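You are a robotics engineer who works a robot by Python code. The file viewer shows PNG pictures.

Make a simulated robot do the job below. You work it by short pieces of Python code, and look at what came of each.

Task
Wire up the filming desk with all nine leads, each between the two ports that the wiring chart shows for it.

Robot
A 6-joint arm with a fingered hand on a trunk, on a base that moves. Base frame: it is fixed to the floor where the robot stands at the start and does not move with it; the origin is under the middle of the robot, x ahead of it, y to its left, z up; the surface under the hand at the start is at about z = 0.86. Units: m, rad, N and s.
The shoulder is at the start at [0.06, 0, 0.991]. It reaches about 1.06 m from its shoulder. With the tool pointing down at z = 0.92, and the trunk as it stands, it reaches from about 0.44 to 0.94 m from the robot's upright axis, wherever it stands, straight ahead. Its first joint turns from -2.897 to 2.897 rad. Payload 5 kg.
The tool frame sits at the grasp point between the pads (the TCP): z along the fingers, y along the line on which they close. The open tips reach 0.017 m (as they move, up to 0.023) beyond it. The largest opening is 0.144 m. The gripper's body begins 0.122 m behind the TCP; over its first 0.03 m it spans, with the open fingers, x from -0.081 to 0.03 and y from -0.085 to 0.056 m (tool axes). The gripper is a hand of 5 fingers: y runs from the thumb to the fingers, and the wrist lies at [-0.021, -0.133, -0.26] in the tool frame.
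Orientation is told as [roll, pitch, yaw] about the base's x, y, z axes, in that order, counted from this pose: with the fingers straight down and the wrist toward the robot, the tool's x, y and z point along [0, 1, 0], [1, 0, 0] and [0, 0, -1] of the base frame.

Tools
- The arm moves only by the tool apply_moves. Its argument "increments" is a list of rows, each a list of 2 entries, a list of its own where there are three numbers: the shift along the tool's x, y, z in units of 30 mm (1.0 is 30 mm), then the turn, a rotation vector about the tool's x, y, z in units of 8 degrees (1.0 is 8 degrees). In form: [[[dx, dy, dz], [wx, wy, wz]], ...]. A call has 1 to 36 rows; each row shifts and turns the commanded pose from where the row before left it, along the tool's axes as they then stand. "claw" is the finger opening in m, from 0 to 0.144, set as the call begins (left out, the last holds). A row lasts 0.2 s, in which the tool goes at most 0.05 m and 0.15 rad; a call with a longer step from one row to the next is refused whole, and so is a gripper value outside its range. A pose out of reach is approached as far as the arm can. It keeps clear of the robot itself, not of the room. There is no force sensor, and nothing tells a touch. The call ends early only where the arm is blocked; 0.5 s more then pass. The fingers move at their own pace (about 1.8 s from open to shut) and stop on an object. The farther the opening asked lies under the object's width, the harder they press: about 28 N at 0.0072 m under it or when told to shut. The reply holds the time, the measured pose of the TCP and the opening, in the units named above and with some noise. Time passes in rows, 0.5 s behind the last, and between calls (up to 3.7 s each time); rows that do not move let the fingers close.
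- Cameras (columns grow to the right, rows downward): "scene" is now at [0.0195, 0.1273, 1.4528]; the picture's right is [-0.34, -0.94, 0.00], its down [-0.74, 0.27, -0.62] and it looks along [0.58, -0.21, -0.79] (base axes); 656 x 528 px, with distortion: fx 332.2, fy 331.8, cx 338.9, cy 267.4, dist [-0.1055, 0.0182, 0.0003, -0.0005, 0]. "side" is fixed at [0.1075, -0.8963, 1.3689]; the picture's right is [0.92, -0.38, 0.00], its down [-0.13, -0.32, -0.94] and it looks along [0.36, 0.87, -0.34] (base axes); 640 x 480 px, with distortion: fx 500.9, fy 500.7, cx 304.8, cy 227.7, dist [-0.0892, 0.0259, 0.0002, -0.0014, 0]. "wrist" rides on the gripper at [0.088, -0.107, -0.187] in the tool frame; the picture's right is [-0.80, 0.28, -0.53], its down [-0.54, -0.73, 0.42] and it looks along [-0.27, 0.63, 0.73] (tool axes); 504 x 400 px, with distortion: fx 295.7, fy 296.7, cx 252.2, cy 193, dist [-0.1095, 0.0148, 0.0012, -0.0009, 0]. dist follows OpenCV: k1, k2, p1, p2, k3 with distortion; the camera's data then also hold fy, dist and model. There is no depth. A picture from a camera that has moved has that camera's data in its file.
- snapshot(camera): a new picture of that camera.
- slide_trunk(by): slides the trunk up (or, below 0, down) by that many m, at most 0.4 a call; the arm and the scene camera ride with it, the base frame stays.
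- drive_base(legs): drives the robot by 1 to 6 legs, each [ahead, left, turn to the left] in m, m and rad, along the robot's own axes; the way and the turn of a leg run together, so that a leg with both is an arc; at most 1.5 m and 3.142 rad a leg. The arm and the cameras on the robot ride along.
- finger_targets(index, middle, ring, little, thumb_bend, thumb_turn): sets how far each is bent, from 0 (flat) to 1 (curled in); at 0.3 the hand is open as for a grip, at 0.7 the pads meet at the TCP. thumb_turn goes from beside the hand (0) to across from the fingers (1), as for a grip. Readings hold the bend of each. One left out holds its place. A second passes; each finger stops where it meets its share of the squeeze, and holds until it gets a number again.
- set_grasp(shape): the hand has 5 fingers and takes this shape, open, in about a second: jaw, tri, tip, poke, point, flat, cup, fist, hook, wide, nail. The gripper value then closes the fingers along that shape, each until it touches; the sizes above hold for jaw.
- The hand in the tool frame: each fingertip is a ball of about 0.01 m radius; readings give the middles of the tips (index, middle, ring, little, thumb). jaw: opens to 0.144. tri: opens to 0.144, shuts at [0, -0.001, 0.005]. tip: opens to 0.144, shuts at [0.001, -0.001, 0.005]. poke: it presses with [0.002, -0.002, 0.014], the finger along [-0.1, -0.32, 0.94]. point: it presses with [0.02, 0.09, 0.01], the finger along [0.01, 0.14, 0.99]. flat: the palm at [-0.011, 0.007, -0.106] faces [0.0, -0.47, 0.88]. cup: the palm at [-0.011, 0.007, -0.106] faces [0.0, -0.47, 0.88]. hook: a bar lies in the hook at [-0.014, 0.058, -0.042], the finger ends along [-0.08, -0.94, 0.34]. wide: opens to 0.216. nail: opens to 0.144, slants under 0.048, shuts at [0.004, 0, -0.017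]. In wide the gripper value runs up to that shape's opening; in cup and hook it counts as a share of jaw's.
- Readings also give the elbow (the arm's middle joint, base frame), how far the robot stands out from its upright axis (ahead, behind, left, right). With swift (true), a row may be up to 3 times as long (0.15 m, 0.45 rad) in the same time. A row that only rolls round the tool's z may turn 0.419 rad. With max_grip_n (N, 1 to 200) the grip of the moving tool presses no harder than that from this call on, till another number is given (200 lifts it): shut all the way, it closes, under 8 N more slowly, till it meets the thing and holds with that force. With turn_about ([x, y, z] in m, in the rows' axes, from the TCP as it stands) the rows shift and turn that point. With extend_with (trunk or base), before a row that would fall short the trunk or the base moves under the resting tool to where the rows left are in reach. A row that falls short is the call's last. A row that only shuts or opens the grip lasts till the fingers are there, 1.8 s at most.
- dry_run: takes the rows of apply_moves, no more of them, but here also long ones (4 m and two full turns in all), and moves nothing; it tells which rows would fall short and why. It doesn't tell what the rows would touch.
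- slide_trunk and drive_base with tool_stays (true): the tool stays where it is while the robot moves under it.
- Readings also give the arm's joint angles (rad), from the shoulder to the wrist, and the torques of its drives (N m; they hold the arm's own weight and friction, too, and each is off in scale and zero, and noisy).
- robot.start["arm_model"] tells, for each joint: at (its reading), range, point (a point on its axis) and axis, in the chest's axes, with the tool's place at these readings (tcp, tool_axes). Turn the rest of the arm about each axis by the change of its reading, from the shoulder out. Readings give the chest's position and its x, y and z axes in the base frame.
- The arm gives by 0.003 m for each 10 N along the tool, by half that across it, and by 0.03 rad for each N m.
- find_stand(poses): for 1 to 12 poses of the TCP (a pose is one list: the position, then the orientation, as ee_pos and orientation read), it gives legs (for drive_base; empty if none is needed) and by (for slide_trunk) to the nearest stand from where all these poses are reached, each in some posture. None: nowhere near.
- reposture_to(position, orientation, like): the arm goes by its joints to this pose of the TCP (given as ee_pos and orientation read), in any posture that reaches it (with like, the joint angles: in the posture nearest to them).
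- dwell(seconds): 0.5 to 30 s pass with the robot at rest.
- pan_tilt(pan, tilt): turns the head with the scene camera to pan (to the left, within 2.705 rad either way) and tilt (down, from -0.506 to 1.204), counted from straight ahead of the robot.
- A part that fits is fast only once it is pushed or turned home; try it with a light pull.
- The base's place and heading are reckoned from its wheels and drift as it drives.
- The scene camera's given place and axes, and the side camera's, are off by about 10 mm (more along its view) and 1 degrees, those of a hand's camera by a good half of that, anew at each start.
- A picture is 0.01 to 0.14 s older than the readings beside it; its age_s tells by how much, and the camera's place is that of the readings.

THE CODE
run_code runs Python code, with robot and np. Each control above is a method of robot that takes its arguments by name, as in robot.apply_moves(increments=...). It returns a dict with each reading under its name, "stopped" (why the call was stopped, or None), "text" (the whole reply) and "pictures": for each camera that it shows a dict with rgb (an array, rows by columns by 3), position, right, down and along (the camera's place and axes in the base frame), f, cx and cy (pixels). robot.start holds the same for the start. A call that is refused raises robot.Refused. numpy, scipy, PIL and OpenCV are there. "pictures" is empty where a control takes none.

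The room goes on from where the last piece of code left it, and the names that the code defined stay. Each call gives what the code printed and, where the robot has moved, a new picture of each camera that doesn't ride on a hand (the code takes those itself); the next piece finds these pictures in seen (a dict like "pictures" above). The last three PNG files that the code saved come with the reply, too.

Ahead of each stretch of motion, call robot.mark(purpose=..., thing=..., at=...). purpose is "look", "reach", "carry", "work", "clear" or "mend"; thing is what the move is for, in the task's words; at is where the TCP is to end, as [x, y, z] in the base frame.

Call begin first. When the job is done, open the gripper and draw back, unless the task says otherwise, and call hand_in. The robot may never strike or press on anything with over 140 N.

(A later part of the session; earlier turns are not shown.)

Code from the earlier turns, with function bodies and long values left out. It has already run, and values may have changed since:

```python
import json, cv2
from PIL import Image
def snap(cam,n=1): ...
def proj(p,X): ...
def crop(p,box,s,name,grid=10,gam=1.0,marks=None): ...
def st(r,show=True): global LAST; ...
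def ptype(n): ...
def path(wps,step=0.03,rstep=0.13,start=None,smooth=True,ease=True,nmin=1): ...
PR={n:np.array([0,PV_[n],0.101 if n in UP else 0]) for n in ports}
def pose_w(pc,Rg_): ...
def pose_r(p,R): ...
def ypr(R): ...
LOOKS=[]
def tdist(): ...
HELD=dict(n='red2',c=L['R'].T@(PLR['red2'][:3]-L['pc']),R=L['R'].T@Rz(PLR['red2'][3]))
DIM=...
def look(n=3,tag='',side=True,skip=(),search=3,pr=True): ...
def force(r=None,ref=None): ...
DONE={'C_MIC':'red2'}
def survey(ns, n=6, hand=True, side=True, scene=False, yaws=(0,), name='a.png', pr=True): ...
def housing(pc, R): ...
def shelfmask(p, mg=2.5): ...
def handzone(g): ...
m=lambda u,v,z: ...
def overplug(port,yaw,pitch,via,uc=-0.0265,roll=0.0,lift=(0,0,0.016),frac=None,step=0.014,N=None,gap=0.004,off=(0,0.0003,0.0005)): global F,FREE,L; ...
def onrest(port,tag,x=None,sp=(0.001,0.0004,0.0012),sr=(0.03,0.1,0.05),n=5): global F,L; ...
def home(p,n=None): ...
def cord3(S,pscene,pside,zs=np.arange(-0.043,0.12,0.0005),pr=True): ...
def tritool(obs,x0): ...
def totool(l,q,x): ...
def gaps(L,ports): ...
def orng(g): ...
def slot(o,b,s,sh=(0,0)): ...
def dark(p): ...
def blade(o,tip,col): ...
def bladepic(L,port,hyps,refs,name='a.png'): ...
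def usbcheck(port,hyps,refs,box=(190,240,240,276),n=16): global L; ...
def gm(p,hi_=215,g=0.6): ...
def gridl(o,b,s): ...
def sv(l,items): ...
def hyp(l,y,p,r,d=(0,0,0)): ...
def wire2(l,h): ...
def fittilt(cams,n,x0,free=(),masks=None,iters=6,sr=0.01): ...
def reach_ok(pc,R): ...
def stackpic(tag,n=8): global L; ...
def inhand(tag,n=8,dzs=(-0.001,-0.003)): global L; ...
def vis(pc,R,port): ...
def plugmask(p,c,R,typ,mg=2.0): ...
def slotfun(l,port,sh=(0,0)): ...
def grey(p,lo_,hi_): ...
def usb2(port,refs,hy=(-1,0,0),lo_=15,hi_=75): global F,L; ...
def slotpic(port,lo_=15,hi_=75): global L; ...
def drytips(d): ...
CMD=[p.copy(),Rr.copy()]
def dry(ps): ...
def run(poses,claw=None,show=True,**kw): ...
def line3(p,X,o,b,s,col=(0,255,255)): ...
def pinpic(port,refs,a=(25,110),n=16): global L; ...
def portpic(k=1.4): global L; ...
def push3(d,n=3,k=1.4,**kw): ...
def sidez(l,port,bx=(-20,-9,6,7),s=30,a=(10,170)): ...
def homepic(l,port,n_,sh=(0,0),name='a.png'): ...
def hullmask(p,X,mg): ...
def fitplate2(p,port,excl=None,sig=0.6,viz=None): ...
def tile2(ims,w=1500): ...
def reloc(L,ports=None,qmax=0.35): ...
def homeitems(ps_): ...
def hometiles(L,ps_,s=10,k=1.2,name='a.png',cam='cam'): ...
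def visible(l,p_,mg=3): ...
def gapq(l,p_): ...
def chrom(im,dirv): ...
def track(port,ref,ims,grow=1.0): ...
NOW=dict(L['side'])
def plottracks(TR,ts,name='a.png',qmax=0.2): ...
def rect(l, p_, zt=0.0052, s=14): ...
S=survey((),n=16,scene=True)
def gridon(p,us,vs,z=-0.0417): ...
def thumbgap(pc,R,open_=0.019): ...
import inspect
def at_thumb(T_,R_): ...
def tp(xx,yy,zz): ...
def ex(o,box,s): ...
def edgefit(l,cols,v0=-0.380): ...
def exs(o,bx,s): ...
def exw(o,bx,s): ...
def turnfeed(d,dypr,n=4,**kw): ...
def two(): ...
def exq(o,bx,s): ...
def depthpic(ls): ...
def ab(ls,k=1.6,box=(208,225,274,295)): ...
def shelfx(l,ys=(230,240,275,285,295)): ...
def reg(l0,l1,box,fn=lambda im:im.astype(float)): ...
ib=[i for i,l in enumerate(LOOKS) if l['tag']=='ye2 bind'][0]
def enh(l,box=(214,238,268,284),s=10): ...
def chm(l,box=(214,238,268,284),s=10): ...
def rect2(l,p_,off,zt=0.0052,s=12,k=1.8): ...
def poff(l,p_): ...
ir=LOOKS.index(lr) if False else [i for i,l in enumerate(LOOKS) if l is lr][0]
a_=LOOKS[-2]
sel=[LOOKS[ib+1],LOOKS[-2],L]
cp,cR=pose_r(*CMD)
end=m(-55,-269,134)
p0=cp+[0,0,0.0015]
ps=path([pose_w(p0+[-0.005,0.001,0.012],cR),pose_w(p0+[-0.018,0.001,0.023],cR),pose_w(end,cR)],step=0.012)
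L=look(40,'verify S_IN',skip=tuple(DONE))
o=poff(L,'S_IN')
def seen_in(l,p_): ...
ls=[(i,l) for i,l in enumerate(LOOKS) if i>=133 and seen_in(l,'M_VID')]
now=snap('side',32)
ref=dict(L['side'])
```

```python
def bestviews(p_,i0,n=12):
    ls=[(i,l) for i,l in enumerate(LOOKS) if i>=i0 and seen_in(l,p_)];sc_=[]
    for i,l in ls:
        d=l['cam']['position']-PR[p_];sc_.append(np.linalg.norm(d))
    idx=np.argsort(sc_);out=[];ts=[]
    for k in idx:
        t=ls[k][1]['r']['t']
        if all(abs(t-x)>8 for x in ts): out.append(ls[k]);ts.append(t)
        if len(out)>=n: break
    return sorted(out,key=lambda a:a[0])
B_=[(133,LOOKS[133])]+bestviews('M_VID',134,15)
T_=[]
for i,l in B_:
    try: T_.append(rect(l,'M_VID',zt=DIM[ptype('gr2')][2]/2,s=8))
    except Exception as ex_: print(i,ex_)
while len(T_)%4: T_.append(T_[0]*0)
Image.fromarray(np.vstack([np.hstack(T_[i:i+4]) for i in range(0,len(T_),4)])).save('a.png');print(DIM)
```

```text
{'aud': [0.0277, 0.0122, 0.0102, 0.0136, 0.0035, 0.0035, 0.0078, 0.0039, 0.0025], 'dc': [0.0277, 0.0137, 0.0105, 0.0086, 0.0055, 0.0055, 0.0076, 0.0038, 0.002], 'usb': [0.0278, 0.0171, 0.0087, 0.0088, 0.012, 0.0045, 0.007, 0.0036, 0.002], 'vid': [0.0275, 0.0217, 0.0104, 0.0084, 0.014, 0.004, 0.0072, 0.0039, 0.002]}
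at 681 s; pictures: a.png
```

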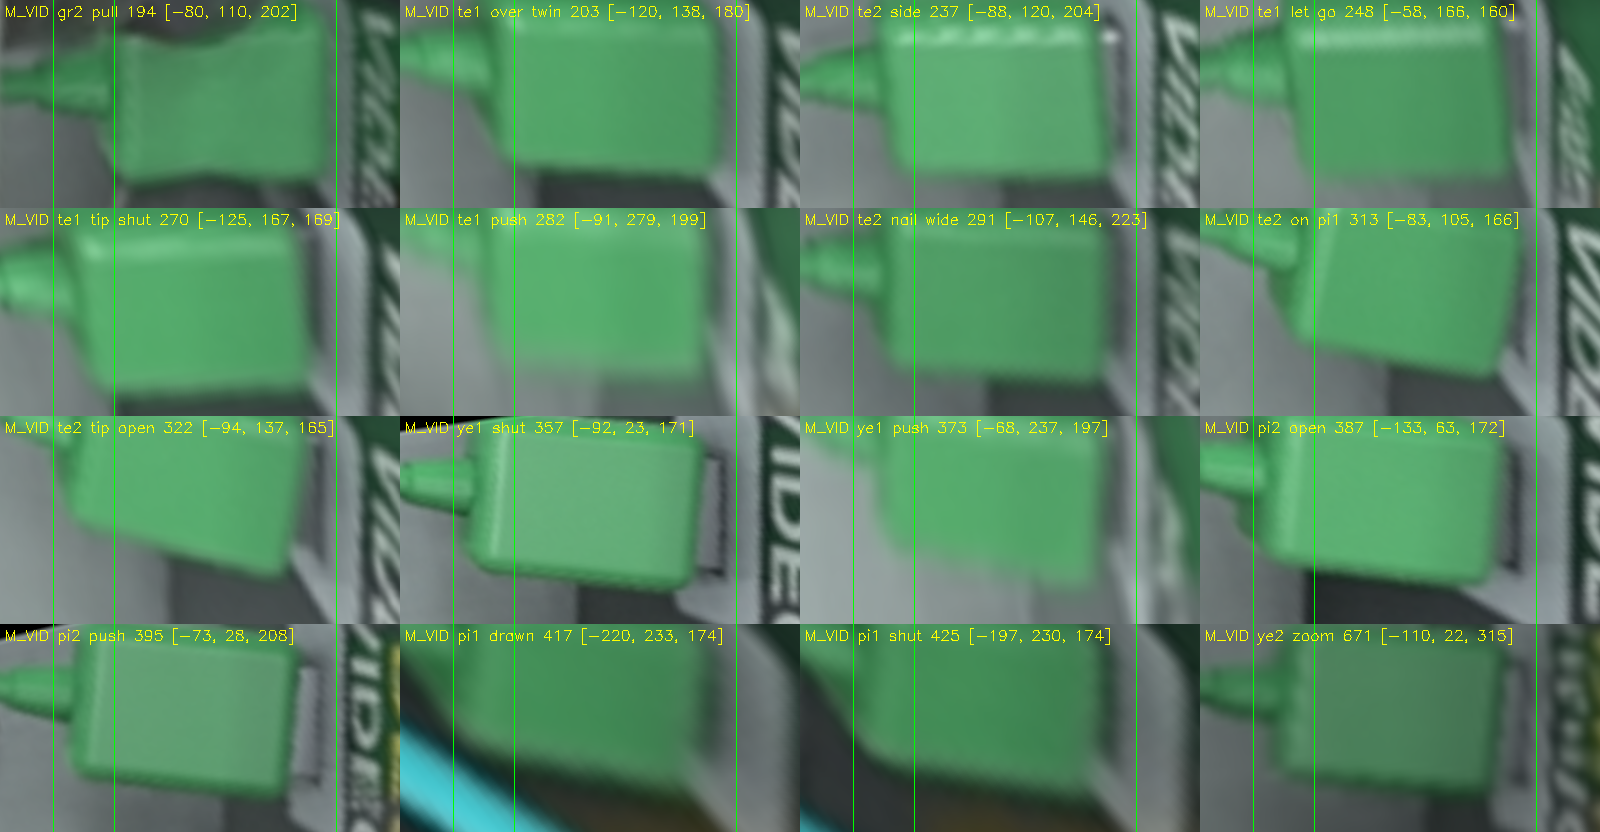

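```python
def pulled_at(p_):
    n_=DONE[p_];c=[i for i,l in enumerate(LOOKS) if l['tag'].startswith(n_+' pull')];return c[-1] if c else 0
def viewscore(l,p_):
    d=l['cam']['position']-PR[p_];return np.linalg.norm(d)*(1+1.2*abs(d[1])/np.linalg.norm(d))
def audit(ports,name,s=8):
    rows=[]
    for p_ in ports:
        i0=pulled_at(p_);ls=[(i,l) for i,l in enumerate(LOOKS) if i>=i0 and seen_in(l,p_)]
        t0=LOOKS[i0]['r']['t'];edges=[t0-1,t0+(681-t0)*0.3,t0+(681-t0)*0.6,t0+(681-t0)*0.85,700];T_=[]
        for a,b in zip(edges[:-1],edges[1:]):
            c=[(viewscore(l,p_),i) for i,l in ls if a<l['r']['t']<=b]
            try: T_.append(rect(LOOKS[min(c)[1]],p_,zt=DIM[ptype(DONE[p_])][2]/2,s=s))
            except Exception as ex_: T_.append(np.zeros((26*s,50*s,3),np.uint8))
        rows.append(np.hstack(T_))
    Image.fromarray(np.vstack(rows)).save(name)
audit(['C_MIC','C_DC','C_VID','W_IN','W_DC','W_OUT'],'a.png')
audit(['W_USB','W_AUD','M_VID','M_DC','D_USB','H_C'],'b.png')
audit(['H_B','H_A','H_USB','R_USB','R_OUT','S_IN'],'c.png')
```

```text
at 681 s; pictures: a.png, b.png, c.png
```

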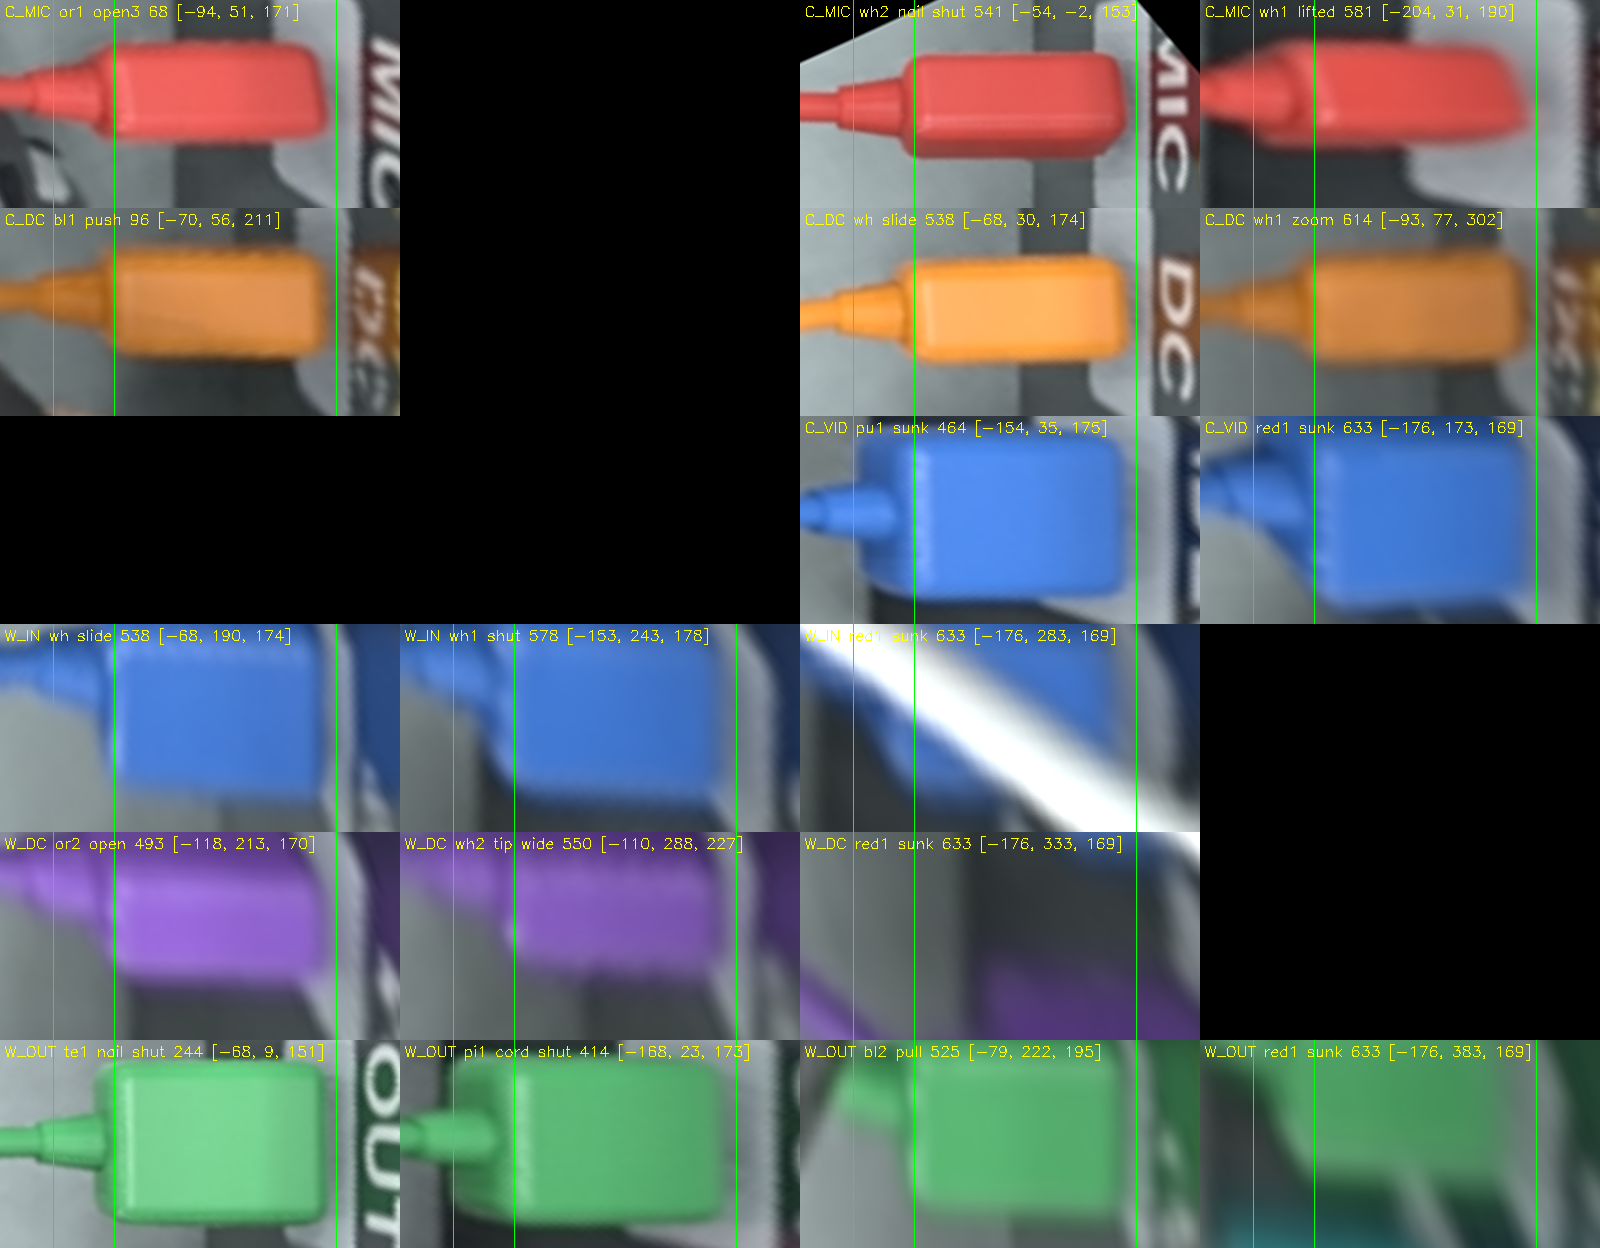

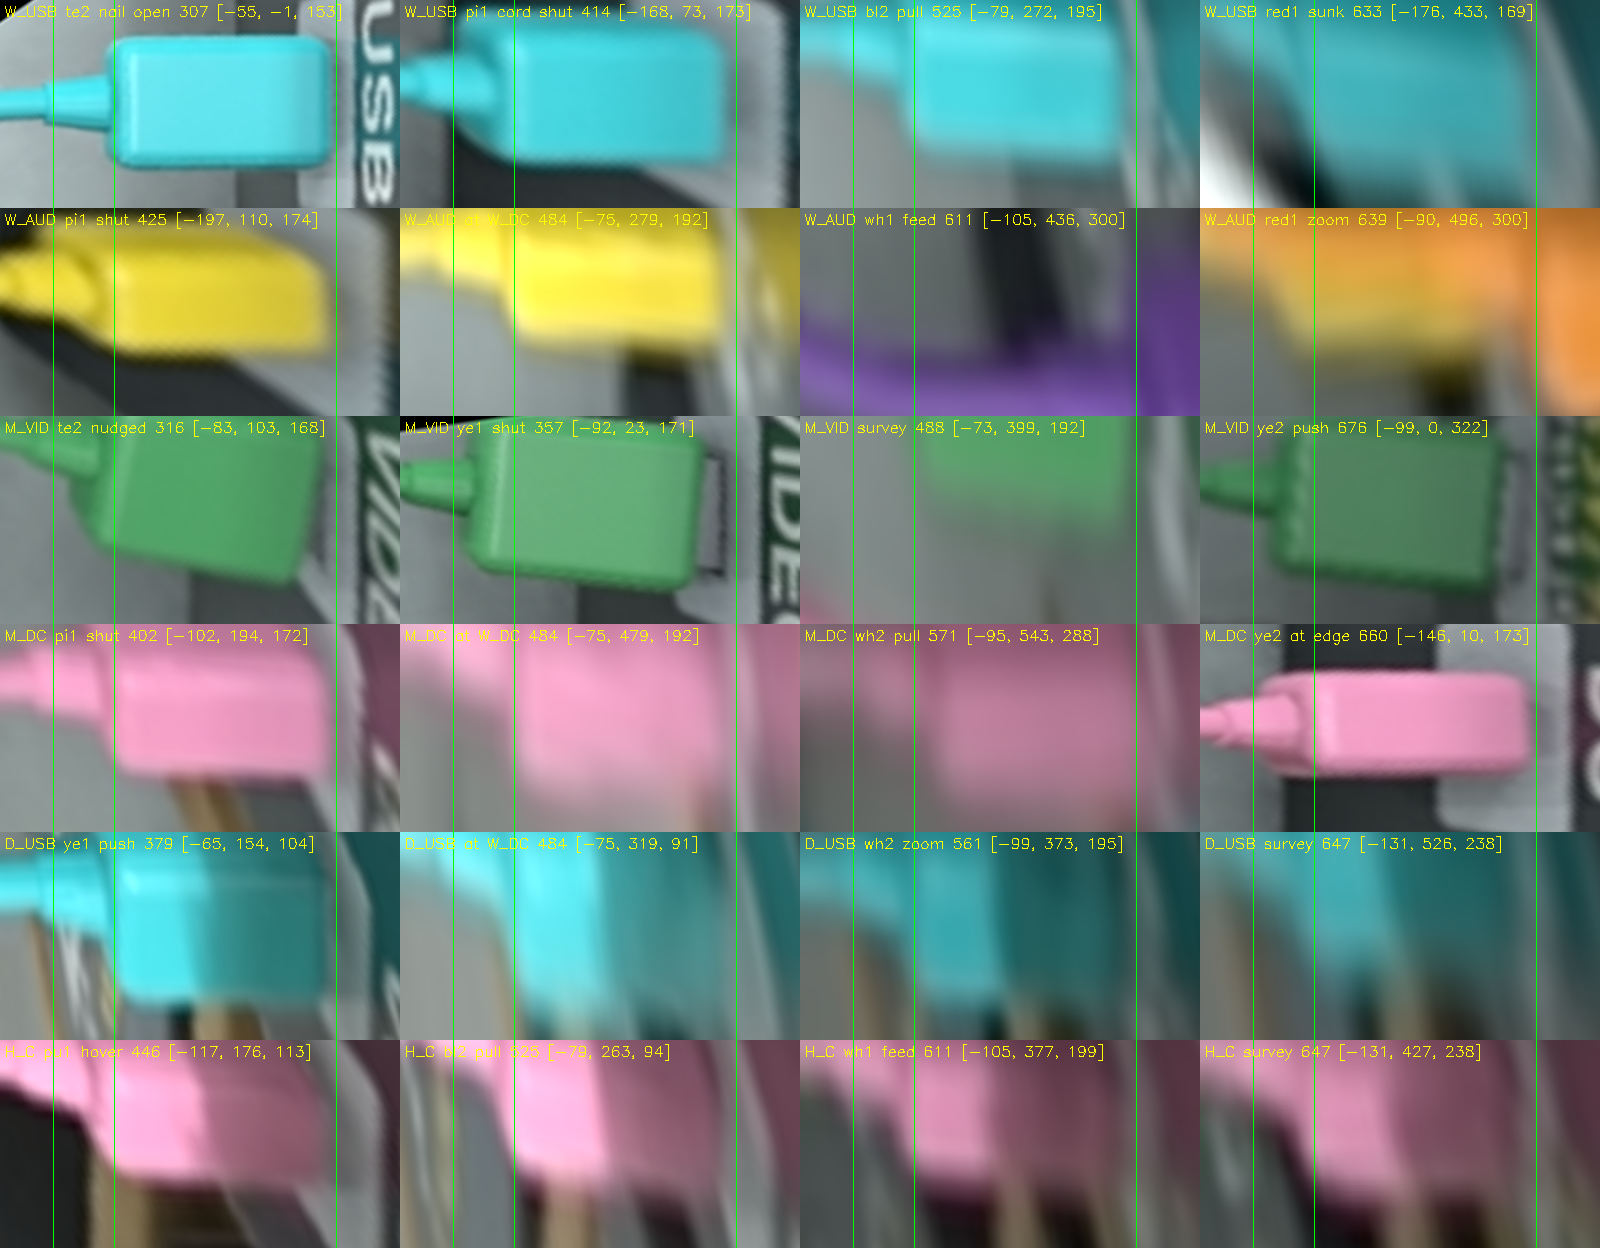

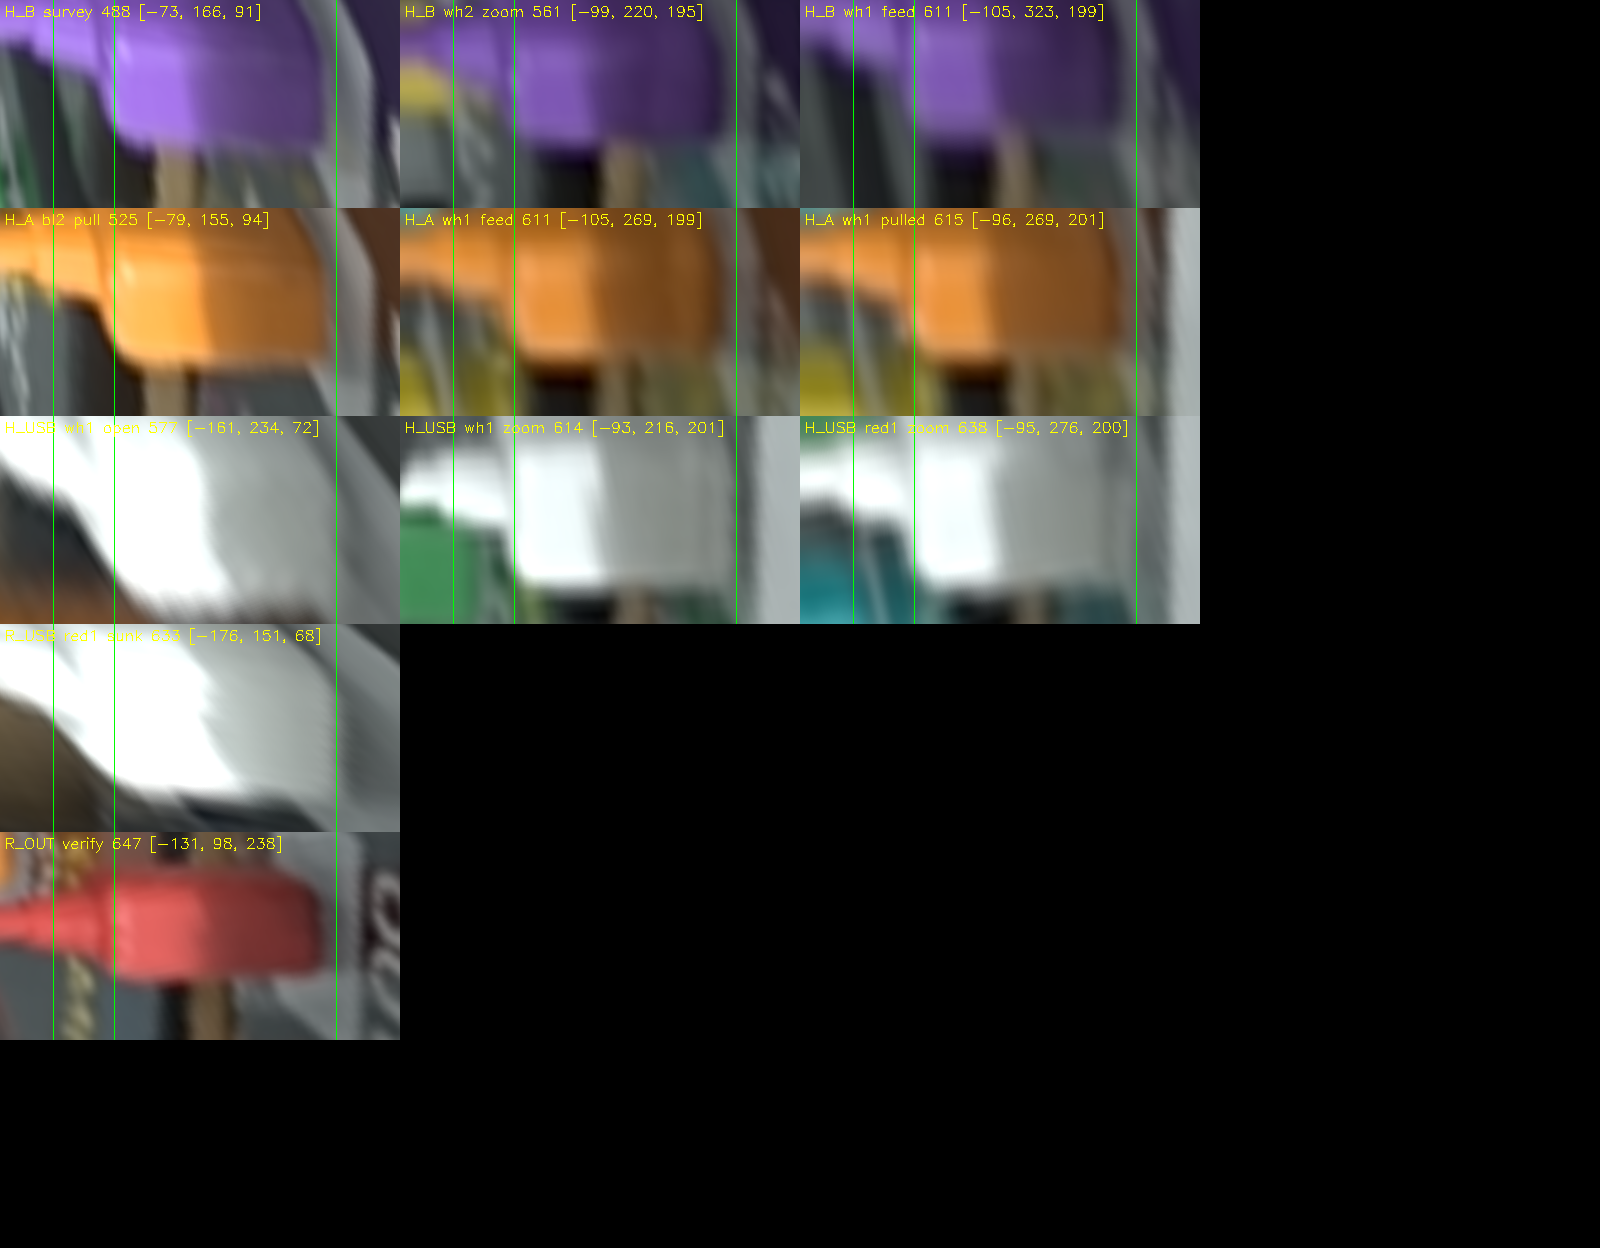

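```python
for i in list(range(128,134))+list(range(311,316))+list(range(342,347)):
    l=LOOKS[i];print(i,l['tag'],(l['cmd'][0]*1000).round(1),(l['pc']*1000).round(1),ypr(l['R']).round(3),round(np.linalg.norm(l['tips'][0]-l['tips'][1])*1000,1),l['r']['gripper_width'])
print(np.array(LAST['fingertips']))
L['side']['rgb']=snap('side',24)['rgb']
Image.fromarray(crop(L['side'],np.array((290,210,520,400),float),7,None)).save('a.png')
sc=snap('scene',24);Image.fromarray(crop(sc,np.array((350,190,520,345),float),8,None,gam=0.8)).save('b.png')
```

```text
128 gr2 pre [ -30.5 -218.5    1. ] [ -30.6 -219.5   -0.1] [0.039 0.002 0.042] 37.7 0.0192
129 gr2 feed [ -24.3 -218.3    2.5] [ -24.7 -220.     1.2] [0.039 0.003 0.043] 37.7 0.0195
130 gr2 push [ -18.8 -217.7    2.3] [ -21.  -219.8    1.6] [0.036 0.004 0.043] 37.2 0.0194
131 gr2 push [ -10.8 -216.9    1.1] [ -15.3 -219.9    0.9] [0.038 0.008 0.045] 35.5 0.0194
132 gr2 push [  -8.8 -216.6    0.9] [ -14.8 -219.     1.5] [0.032 0.004 0.045] 35.5 0.0194
133 gr2 pull [ -18.8 -218.9    1.9] [ -16.6 -219.5    0.6] [0.039 0.001 0.043] 35.8 0.0194
311 over W_DC [-21.  51.  17.] [-20.3  51.3  17.7] [-0.153 -0.078  0.013] 41.2 0.023
312 at W_DC [-20.2  50.5  -0.5] [-20.1  50.5  -0.1] [-0.153 -0.076  0.01 ] 41.2 0.023
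313 shut W_DC [-20.2  50.5  -0.5] [-20.6  50.7   0.2] [-0.154 -0.075  0.011] 28.8 0.0078
314 pu2 push [-11.2  51.4  -1.2] [-15.9  52.    1.2] [-0.159 -0.075  0.012] 27.8 0.0074
315 pu2 pull [-20.2  50.2   0. ] [-17.8  50.7   0.2] [-0.15  -0.078  0.01 ] 29.1 0.007
342 after H_A [-56. 146.  66.] [-56.3 146.1  65.4] [-0.076 -0.041  0.02 ] 50.6 0.0281
343 at W_IN [-19.7 100.4  -0.8] [-18.8  99.8  -0.3] [-0.127 -0.073  0.014] 51.3 0.0276
344 bl2 push [-11.9 101.9  -0.9] [-16.  101.3   1.1] [-0.086 -0.058  0.022] 35.9 0.0129
345 bl2 push [-10.3 101.9  -0.7] [-15.6 101.6   1.2] [-0.087 -0.058  0.023] 36.2 0.0129
346 bl2 pull [-20.3 100.5   0.1] [-17.5 100.5   0.3] [-0.08  -0.062  0.022] 35.8 0.0125
[[ 0.0007  0.0212  0.0058]
 [-0.012  -0.0053 -0.0657]
 [-0.036  -0.0097 -0.0791]
 [-0.0528 -0.0119 -0.0879]
 [-0.0002 -0.0238  0.0046]]
at 681 s; pictures: a.png, b.png
```

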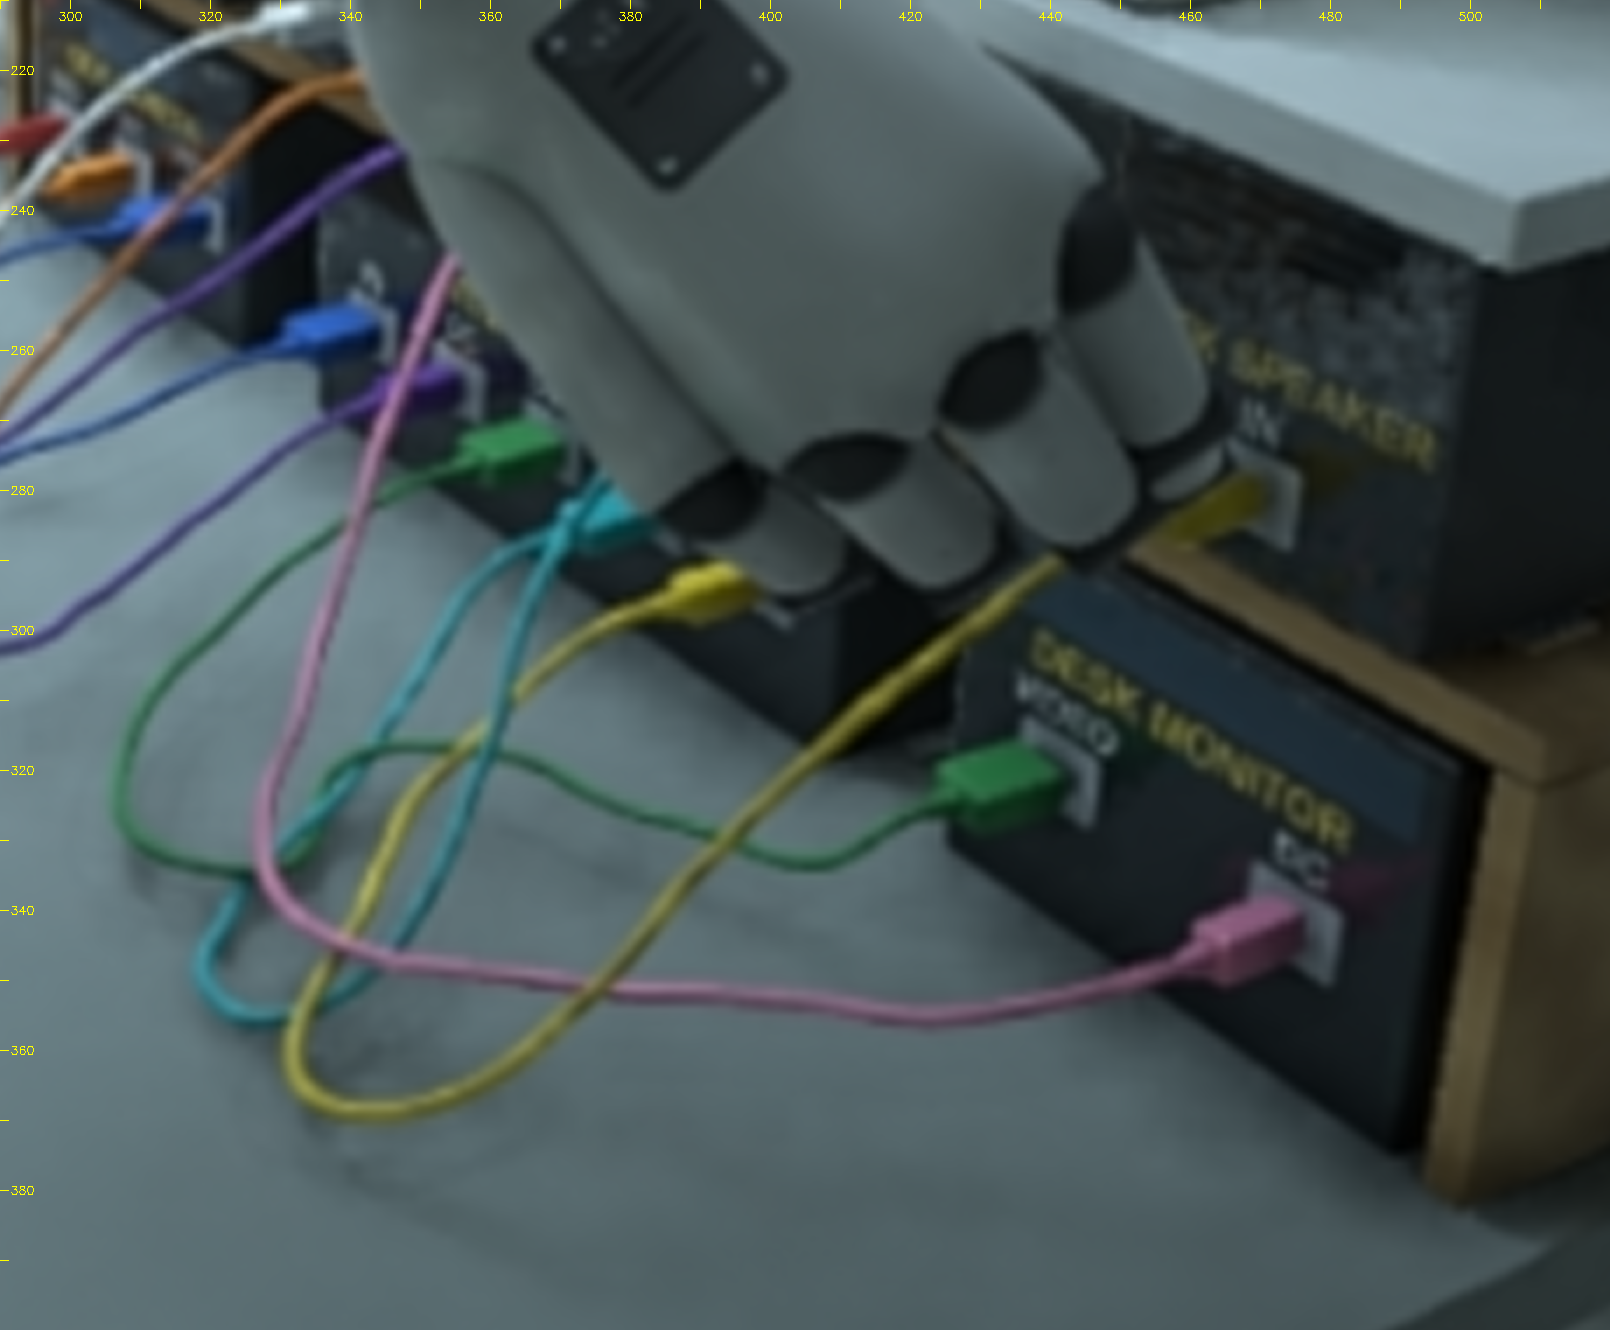

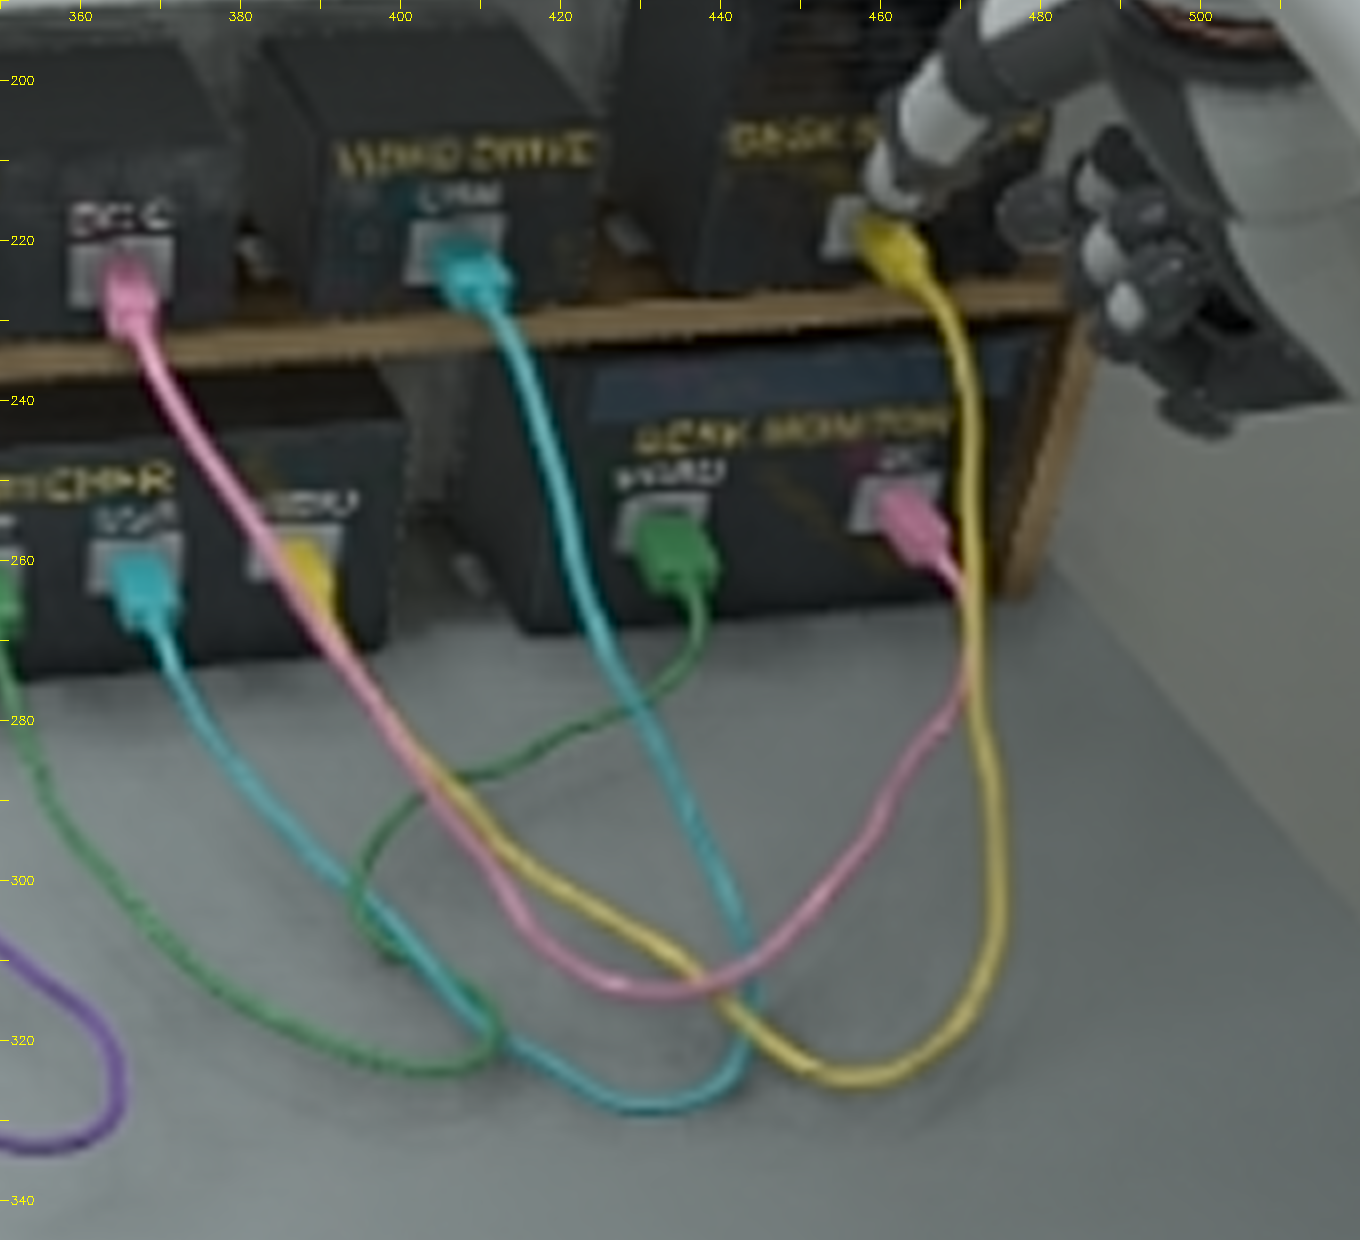

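```python
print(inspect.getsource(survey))
S=survey();S=S if isinstance(S,dict) and 'scene' in S else None
print(S.keys() if S else None)
for p_ in('M_VID','M_DC','S_IN','D_USB'): print(p_,proj(S['scene'],PR[p_]-[0.014,0,0])[0].round(1),proj(S['side'],PR[p_]-[0.014,0,0])[0].round(1))
YS=[(458,286),(440,291),(425,302),(410,314),(395,329),(382,343),(372,354),(360,364),(347,368),(336,367),(332,360)]
YC=cord3(S,[(467,227),(470,234),(471,245),(471,258),(471.5,272),(473.5,288),(474.5,302),(472,314),(465,322),(456,324.5)],YS)
PS=[(461,346),(450,350),(435,354),(422,355),(400,352),(375,351),(350,347.5),(335,343),(328,333),(329,320),(335,303),(342,280),(349,260),(355,247)]
PK2=cord3(S,[(469,263),(470,275),(463,286),(458,296),(450,305),(441,312),(430,314),(421,311),(413,302),(405,289),(395,275),(385,261)],PS)
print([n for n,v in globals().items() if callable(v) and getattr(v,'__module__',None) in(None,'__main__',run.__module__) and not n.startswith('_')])
```

```text
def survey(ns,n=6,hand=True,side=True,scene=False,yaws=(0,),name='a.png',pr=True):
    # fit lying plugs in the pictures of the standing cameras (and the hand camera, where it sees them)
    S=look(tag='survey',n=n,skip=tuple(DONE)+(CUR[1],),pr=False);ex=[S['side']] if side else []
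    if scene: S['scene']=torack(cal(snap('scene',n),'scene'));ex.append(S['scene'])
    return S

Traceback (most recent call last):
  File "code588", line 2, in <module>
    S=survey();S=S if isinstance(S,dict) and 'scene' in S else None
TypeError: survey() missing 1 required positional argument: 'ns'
at 681 s; pictures: none, as the robot has not moved
```

```python
S=survey([],scene=True)
for p_ in('M_VID','M_DC','S_IN','D_USB'): print(p_,proj(S['scene'],PR[p_]-[0.014,0,0])[0].round(1),proj(S['side'],PR[p_]-[0.014,0,0])[0].round(1))
YS=[(458,286),(440,291),(425,302),(410,314),(395,329),(382,343),(372,354),(360,364),(347,368),(336,367),(332,360)]
YC=cord3(S,[(467,227),(470,234),(471,245),(471,258),(471.5,272),(473.5,288),(474.5,302),(472,314),(465,322),(456,324.5)],YS)
PS=[(461,346),(450,350),(435,354),(422,355),(400,352),(375,351),(350,347.5),(335,343),(328,333),(329,320),(335,303),(342,280),(349,260),(355,247)]
PK2=cord3(S,[(469,263),(470,275),(463,286),(458,296),(450,305),(441,312),(430,314),(421,311),(413,302),(405,289),(395,275),(385,261)],PS)
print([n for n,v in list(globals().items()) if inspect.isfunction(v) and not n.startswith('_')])
l=[l for l in LOOKS if l['tag']=='ye2 rolled'][-1]
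Image.fromarray(crop(l['side'],np.array((290,210,520,460),float),5,None)).save('a.png')
l=[l for l in LOOKS if l['tag']=='survey' and abs(l['r']['t']-647)<2][-1]
Image.fromarray(crop(l['side'],np.array((290,210,520,400),float),7,None)).save('b.png')
```

```text
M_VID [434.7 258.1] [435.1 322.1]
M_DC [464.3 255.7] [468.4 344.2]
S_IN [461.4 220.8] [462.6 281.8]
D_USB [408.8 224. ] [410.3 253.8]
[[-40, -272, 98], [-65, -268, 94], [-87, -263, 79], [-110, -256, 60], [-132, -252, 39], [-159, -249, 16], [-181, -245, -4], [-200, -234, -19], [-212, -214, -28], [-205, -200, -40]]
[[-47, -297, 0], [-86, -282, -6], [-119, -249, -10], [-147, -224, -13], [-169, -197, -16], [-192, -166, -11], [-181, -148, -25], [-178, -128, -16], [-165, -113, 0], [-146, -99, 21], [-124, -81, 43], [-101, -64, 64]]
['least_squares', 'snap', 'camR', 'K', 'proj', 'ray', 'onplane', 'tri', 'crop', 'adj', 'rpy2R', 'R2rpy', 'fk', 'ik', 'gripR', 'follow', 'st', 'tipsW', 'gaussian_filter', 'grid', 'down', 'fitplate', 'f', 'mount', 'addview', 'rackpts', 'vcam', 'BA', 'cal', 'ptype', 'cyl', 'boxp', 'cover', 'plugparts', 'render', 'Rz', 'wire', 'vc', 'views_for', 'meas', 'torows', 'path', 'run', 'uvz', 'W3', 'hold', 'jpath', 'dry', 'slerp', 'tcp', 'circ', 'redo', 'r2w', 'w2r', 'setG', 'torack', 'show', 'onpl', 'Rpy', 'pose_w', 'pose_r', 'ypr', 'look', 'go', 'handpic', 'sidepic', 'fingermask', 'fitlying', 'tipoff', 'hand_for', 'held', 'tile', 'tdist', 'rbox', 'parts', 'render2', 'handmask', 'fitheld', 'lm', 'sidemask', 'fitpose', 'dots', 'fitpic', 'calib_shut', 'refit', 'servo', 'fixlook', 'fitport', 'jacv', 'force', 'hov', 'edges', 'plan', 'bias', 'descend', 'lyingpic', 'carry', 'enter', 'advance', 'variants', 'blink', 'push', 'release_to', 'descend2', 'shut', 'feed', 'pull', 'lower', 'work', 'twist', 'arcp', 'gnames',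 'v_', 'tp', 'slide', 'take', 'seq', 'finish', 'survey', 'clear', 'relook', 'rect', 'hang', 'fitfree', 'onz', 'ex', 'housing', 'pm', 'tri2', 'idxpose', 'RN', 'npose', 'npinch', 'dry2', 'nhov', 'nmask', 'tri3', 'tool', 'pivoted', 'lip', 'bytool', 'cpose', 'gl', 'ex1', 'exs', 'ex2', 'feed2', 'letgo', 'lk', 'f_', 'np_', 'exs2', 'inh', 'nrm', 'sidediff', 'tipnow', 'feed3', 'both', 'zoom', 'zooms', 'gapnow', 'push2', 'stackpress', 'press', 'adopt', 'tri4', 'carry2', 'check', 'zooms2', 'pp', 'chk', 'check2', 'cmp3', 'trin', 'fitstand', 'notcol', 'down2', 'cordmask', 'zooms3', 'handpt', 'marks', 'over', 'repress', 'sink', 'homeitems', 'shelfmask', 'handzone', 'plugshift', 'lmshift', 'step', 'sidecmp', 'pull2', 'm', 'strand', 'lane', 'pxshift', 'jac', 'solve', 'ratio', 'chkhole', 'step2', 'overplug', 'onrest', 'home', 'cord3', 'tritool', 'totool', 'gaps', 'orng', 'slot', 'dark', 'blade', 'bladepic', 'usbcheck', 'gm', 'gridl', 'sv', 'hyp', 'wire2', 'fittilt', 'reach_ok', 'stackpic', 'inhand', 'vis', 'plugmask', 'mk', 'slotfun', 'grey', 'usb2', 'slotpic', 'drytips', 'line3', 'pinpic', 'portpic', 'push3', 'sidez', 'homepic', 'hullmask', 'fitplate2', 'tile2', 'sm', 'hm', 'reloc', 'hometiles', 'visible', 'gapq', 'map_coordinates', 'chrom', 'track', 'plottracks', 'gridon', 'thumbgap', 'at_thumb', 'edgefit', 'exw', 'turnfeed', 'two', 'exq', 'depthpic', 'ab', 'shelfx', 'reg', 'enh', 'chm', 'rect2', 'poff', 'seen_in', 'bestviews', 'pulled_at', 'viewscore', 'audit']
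at 681 s; pictures: a.png, b.png
```

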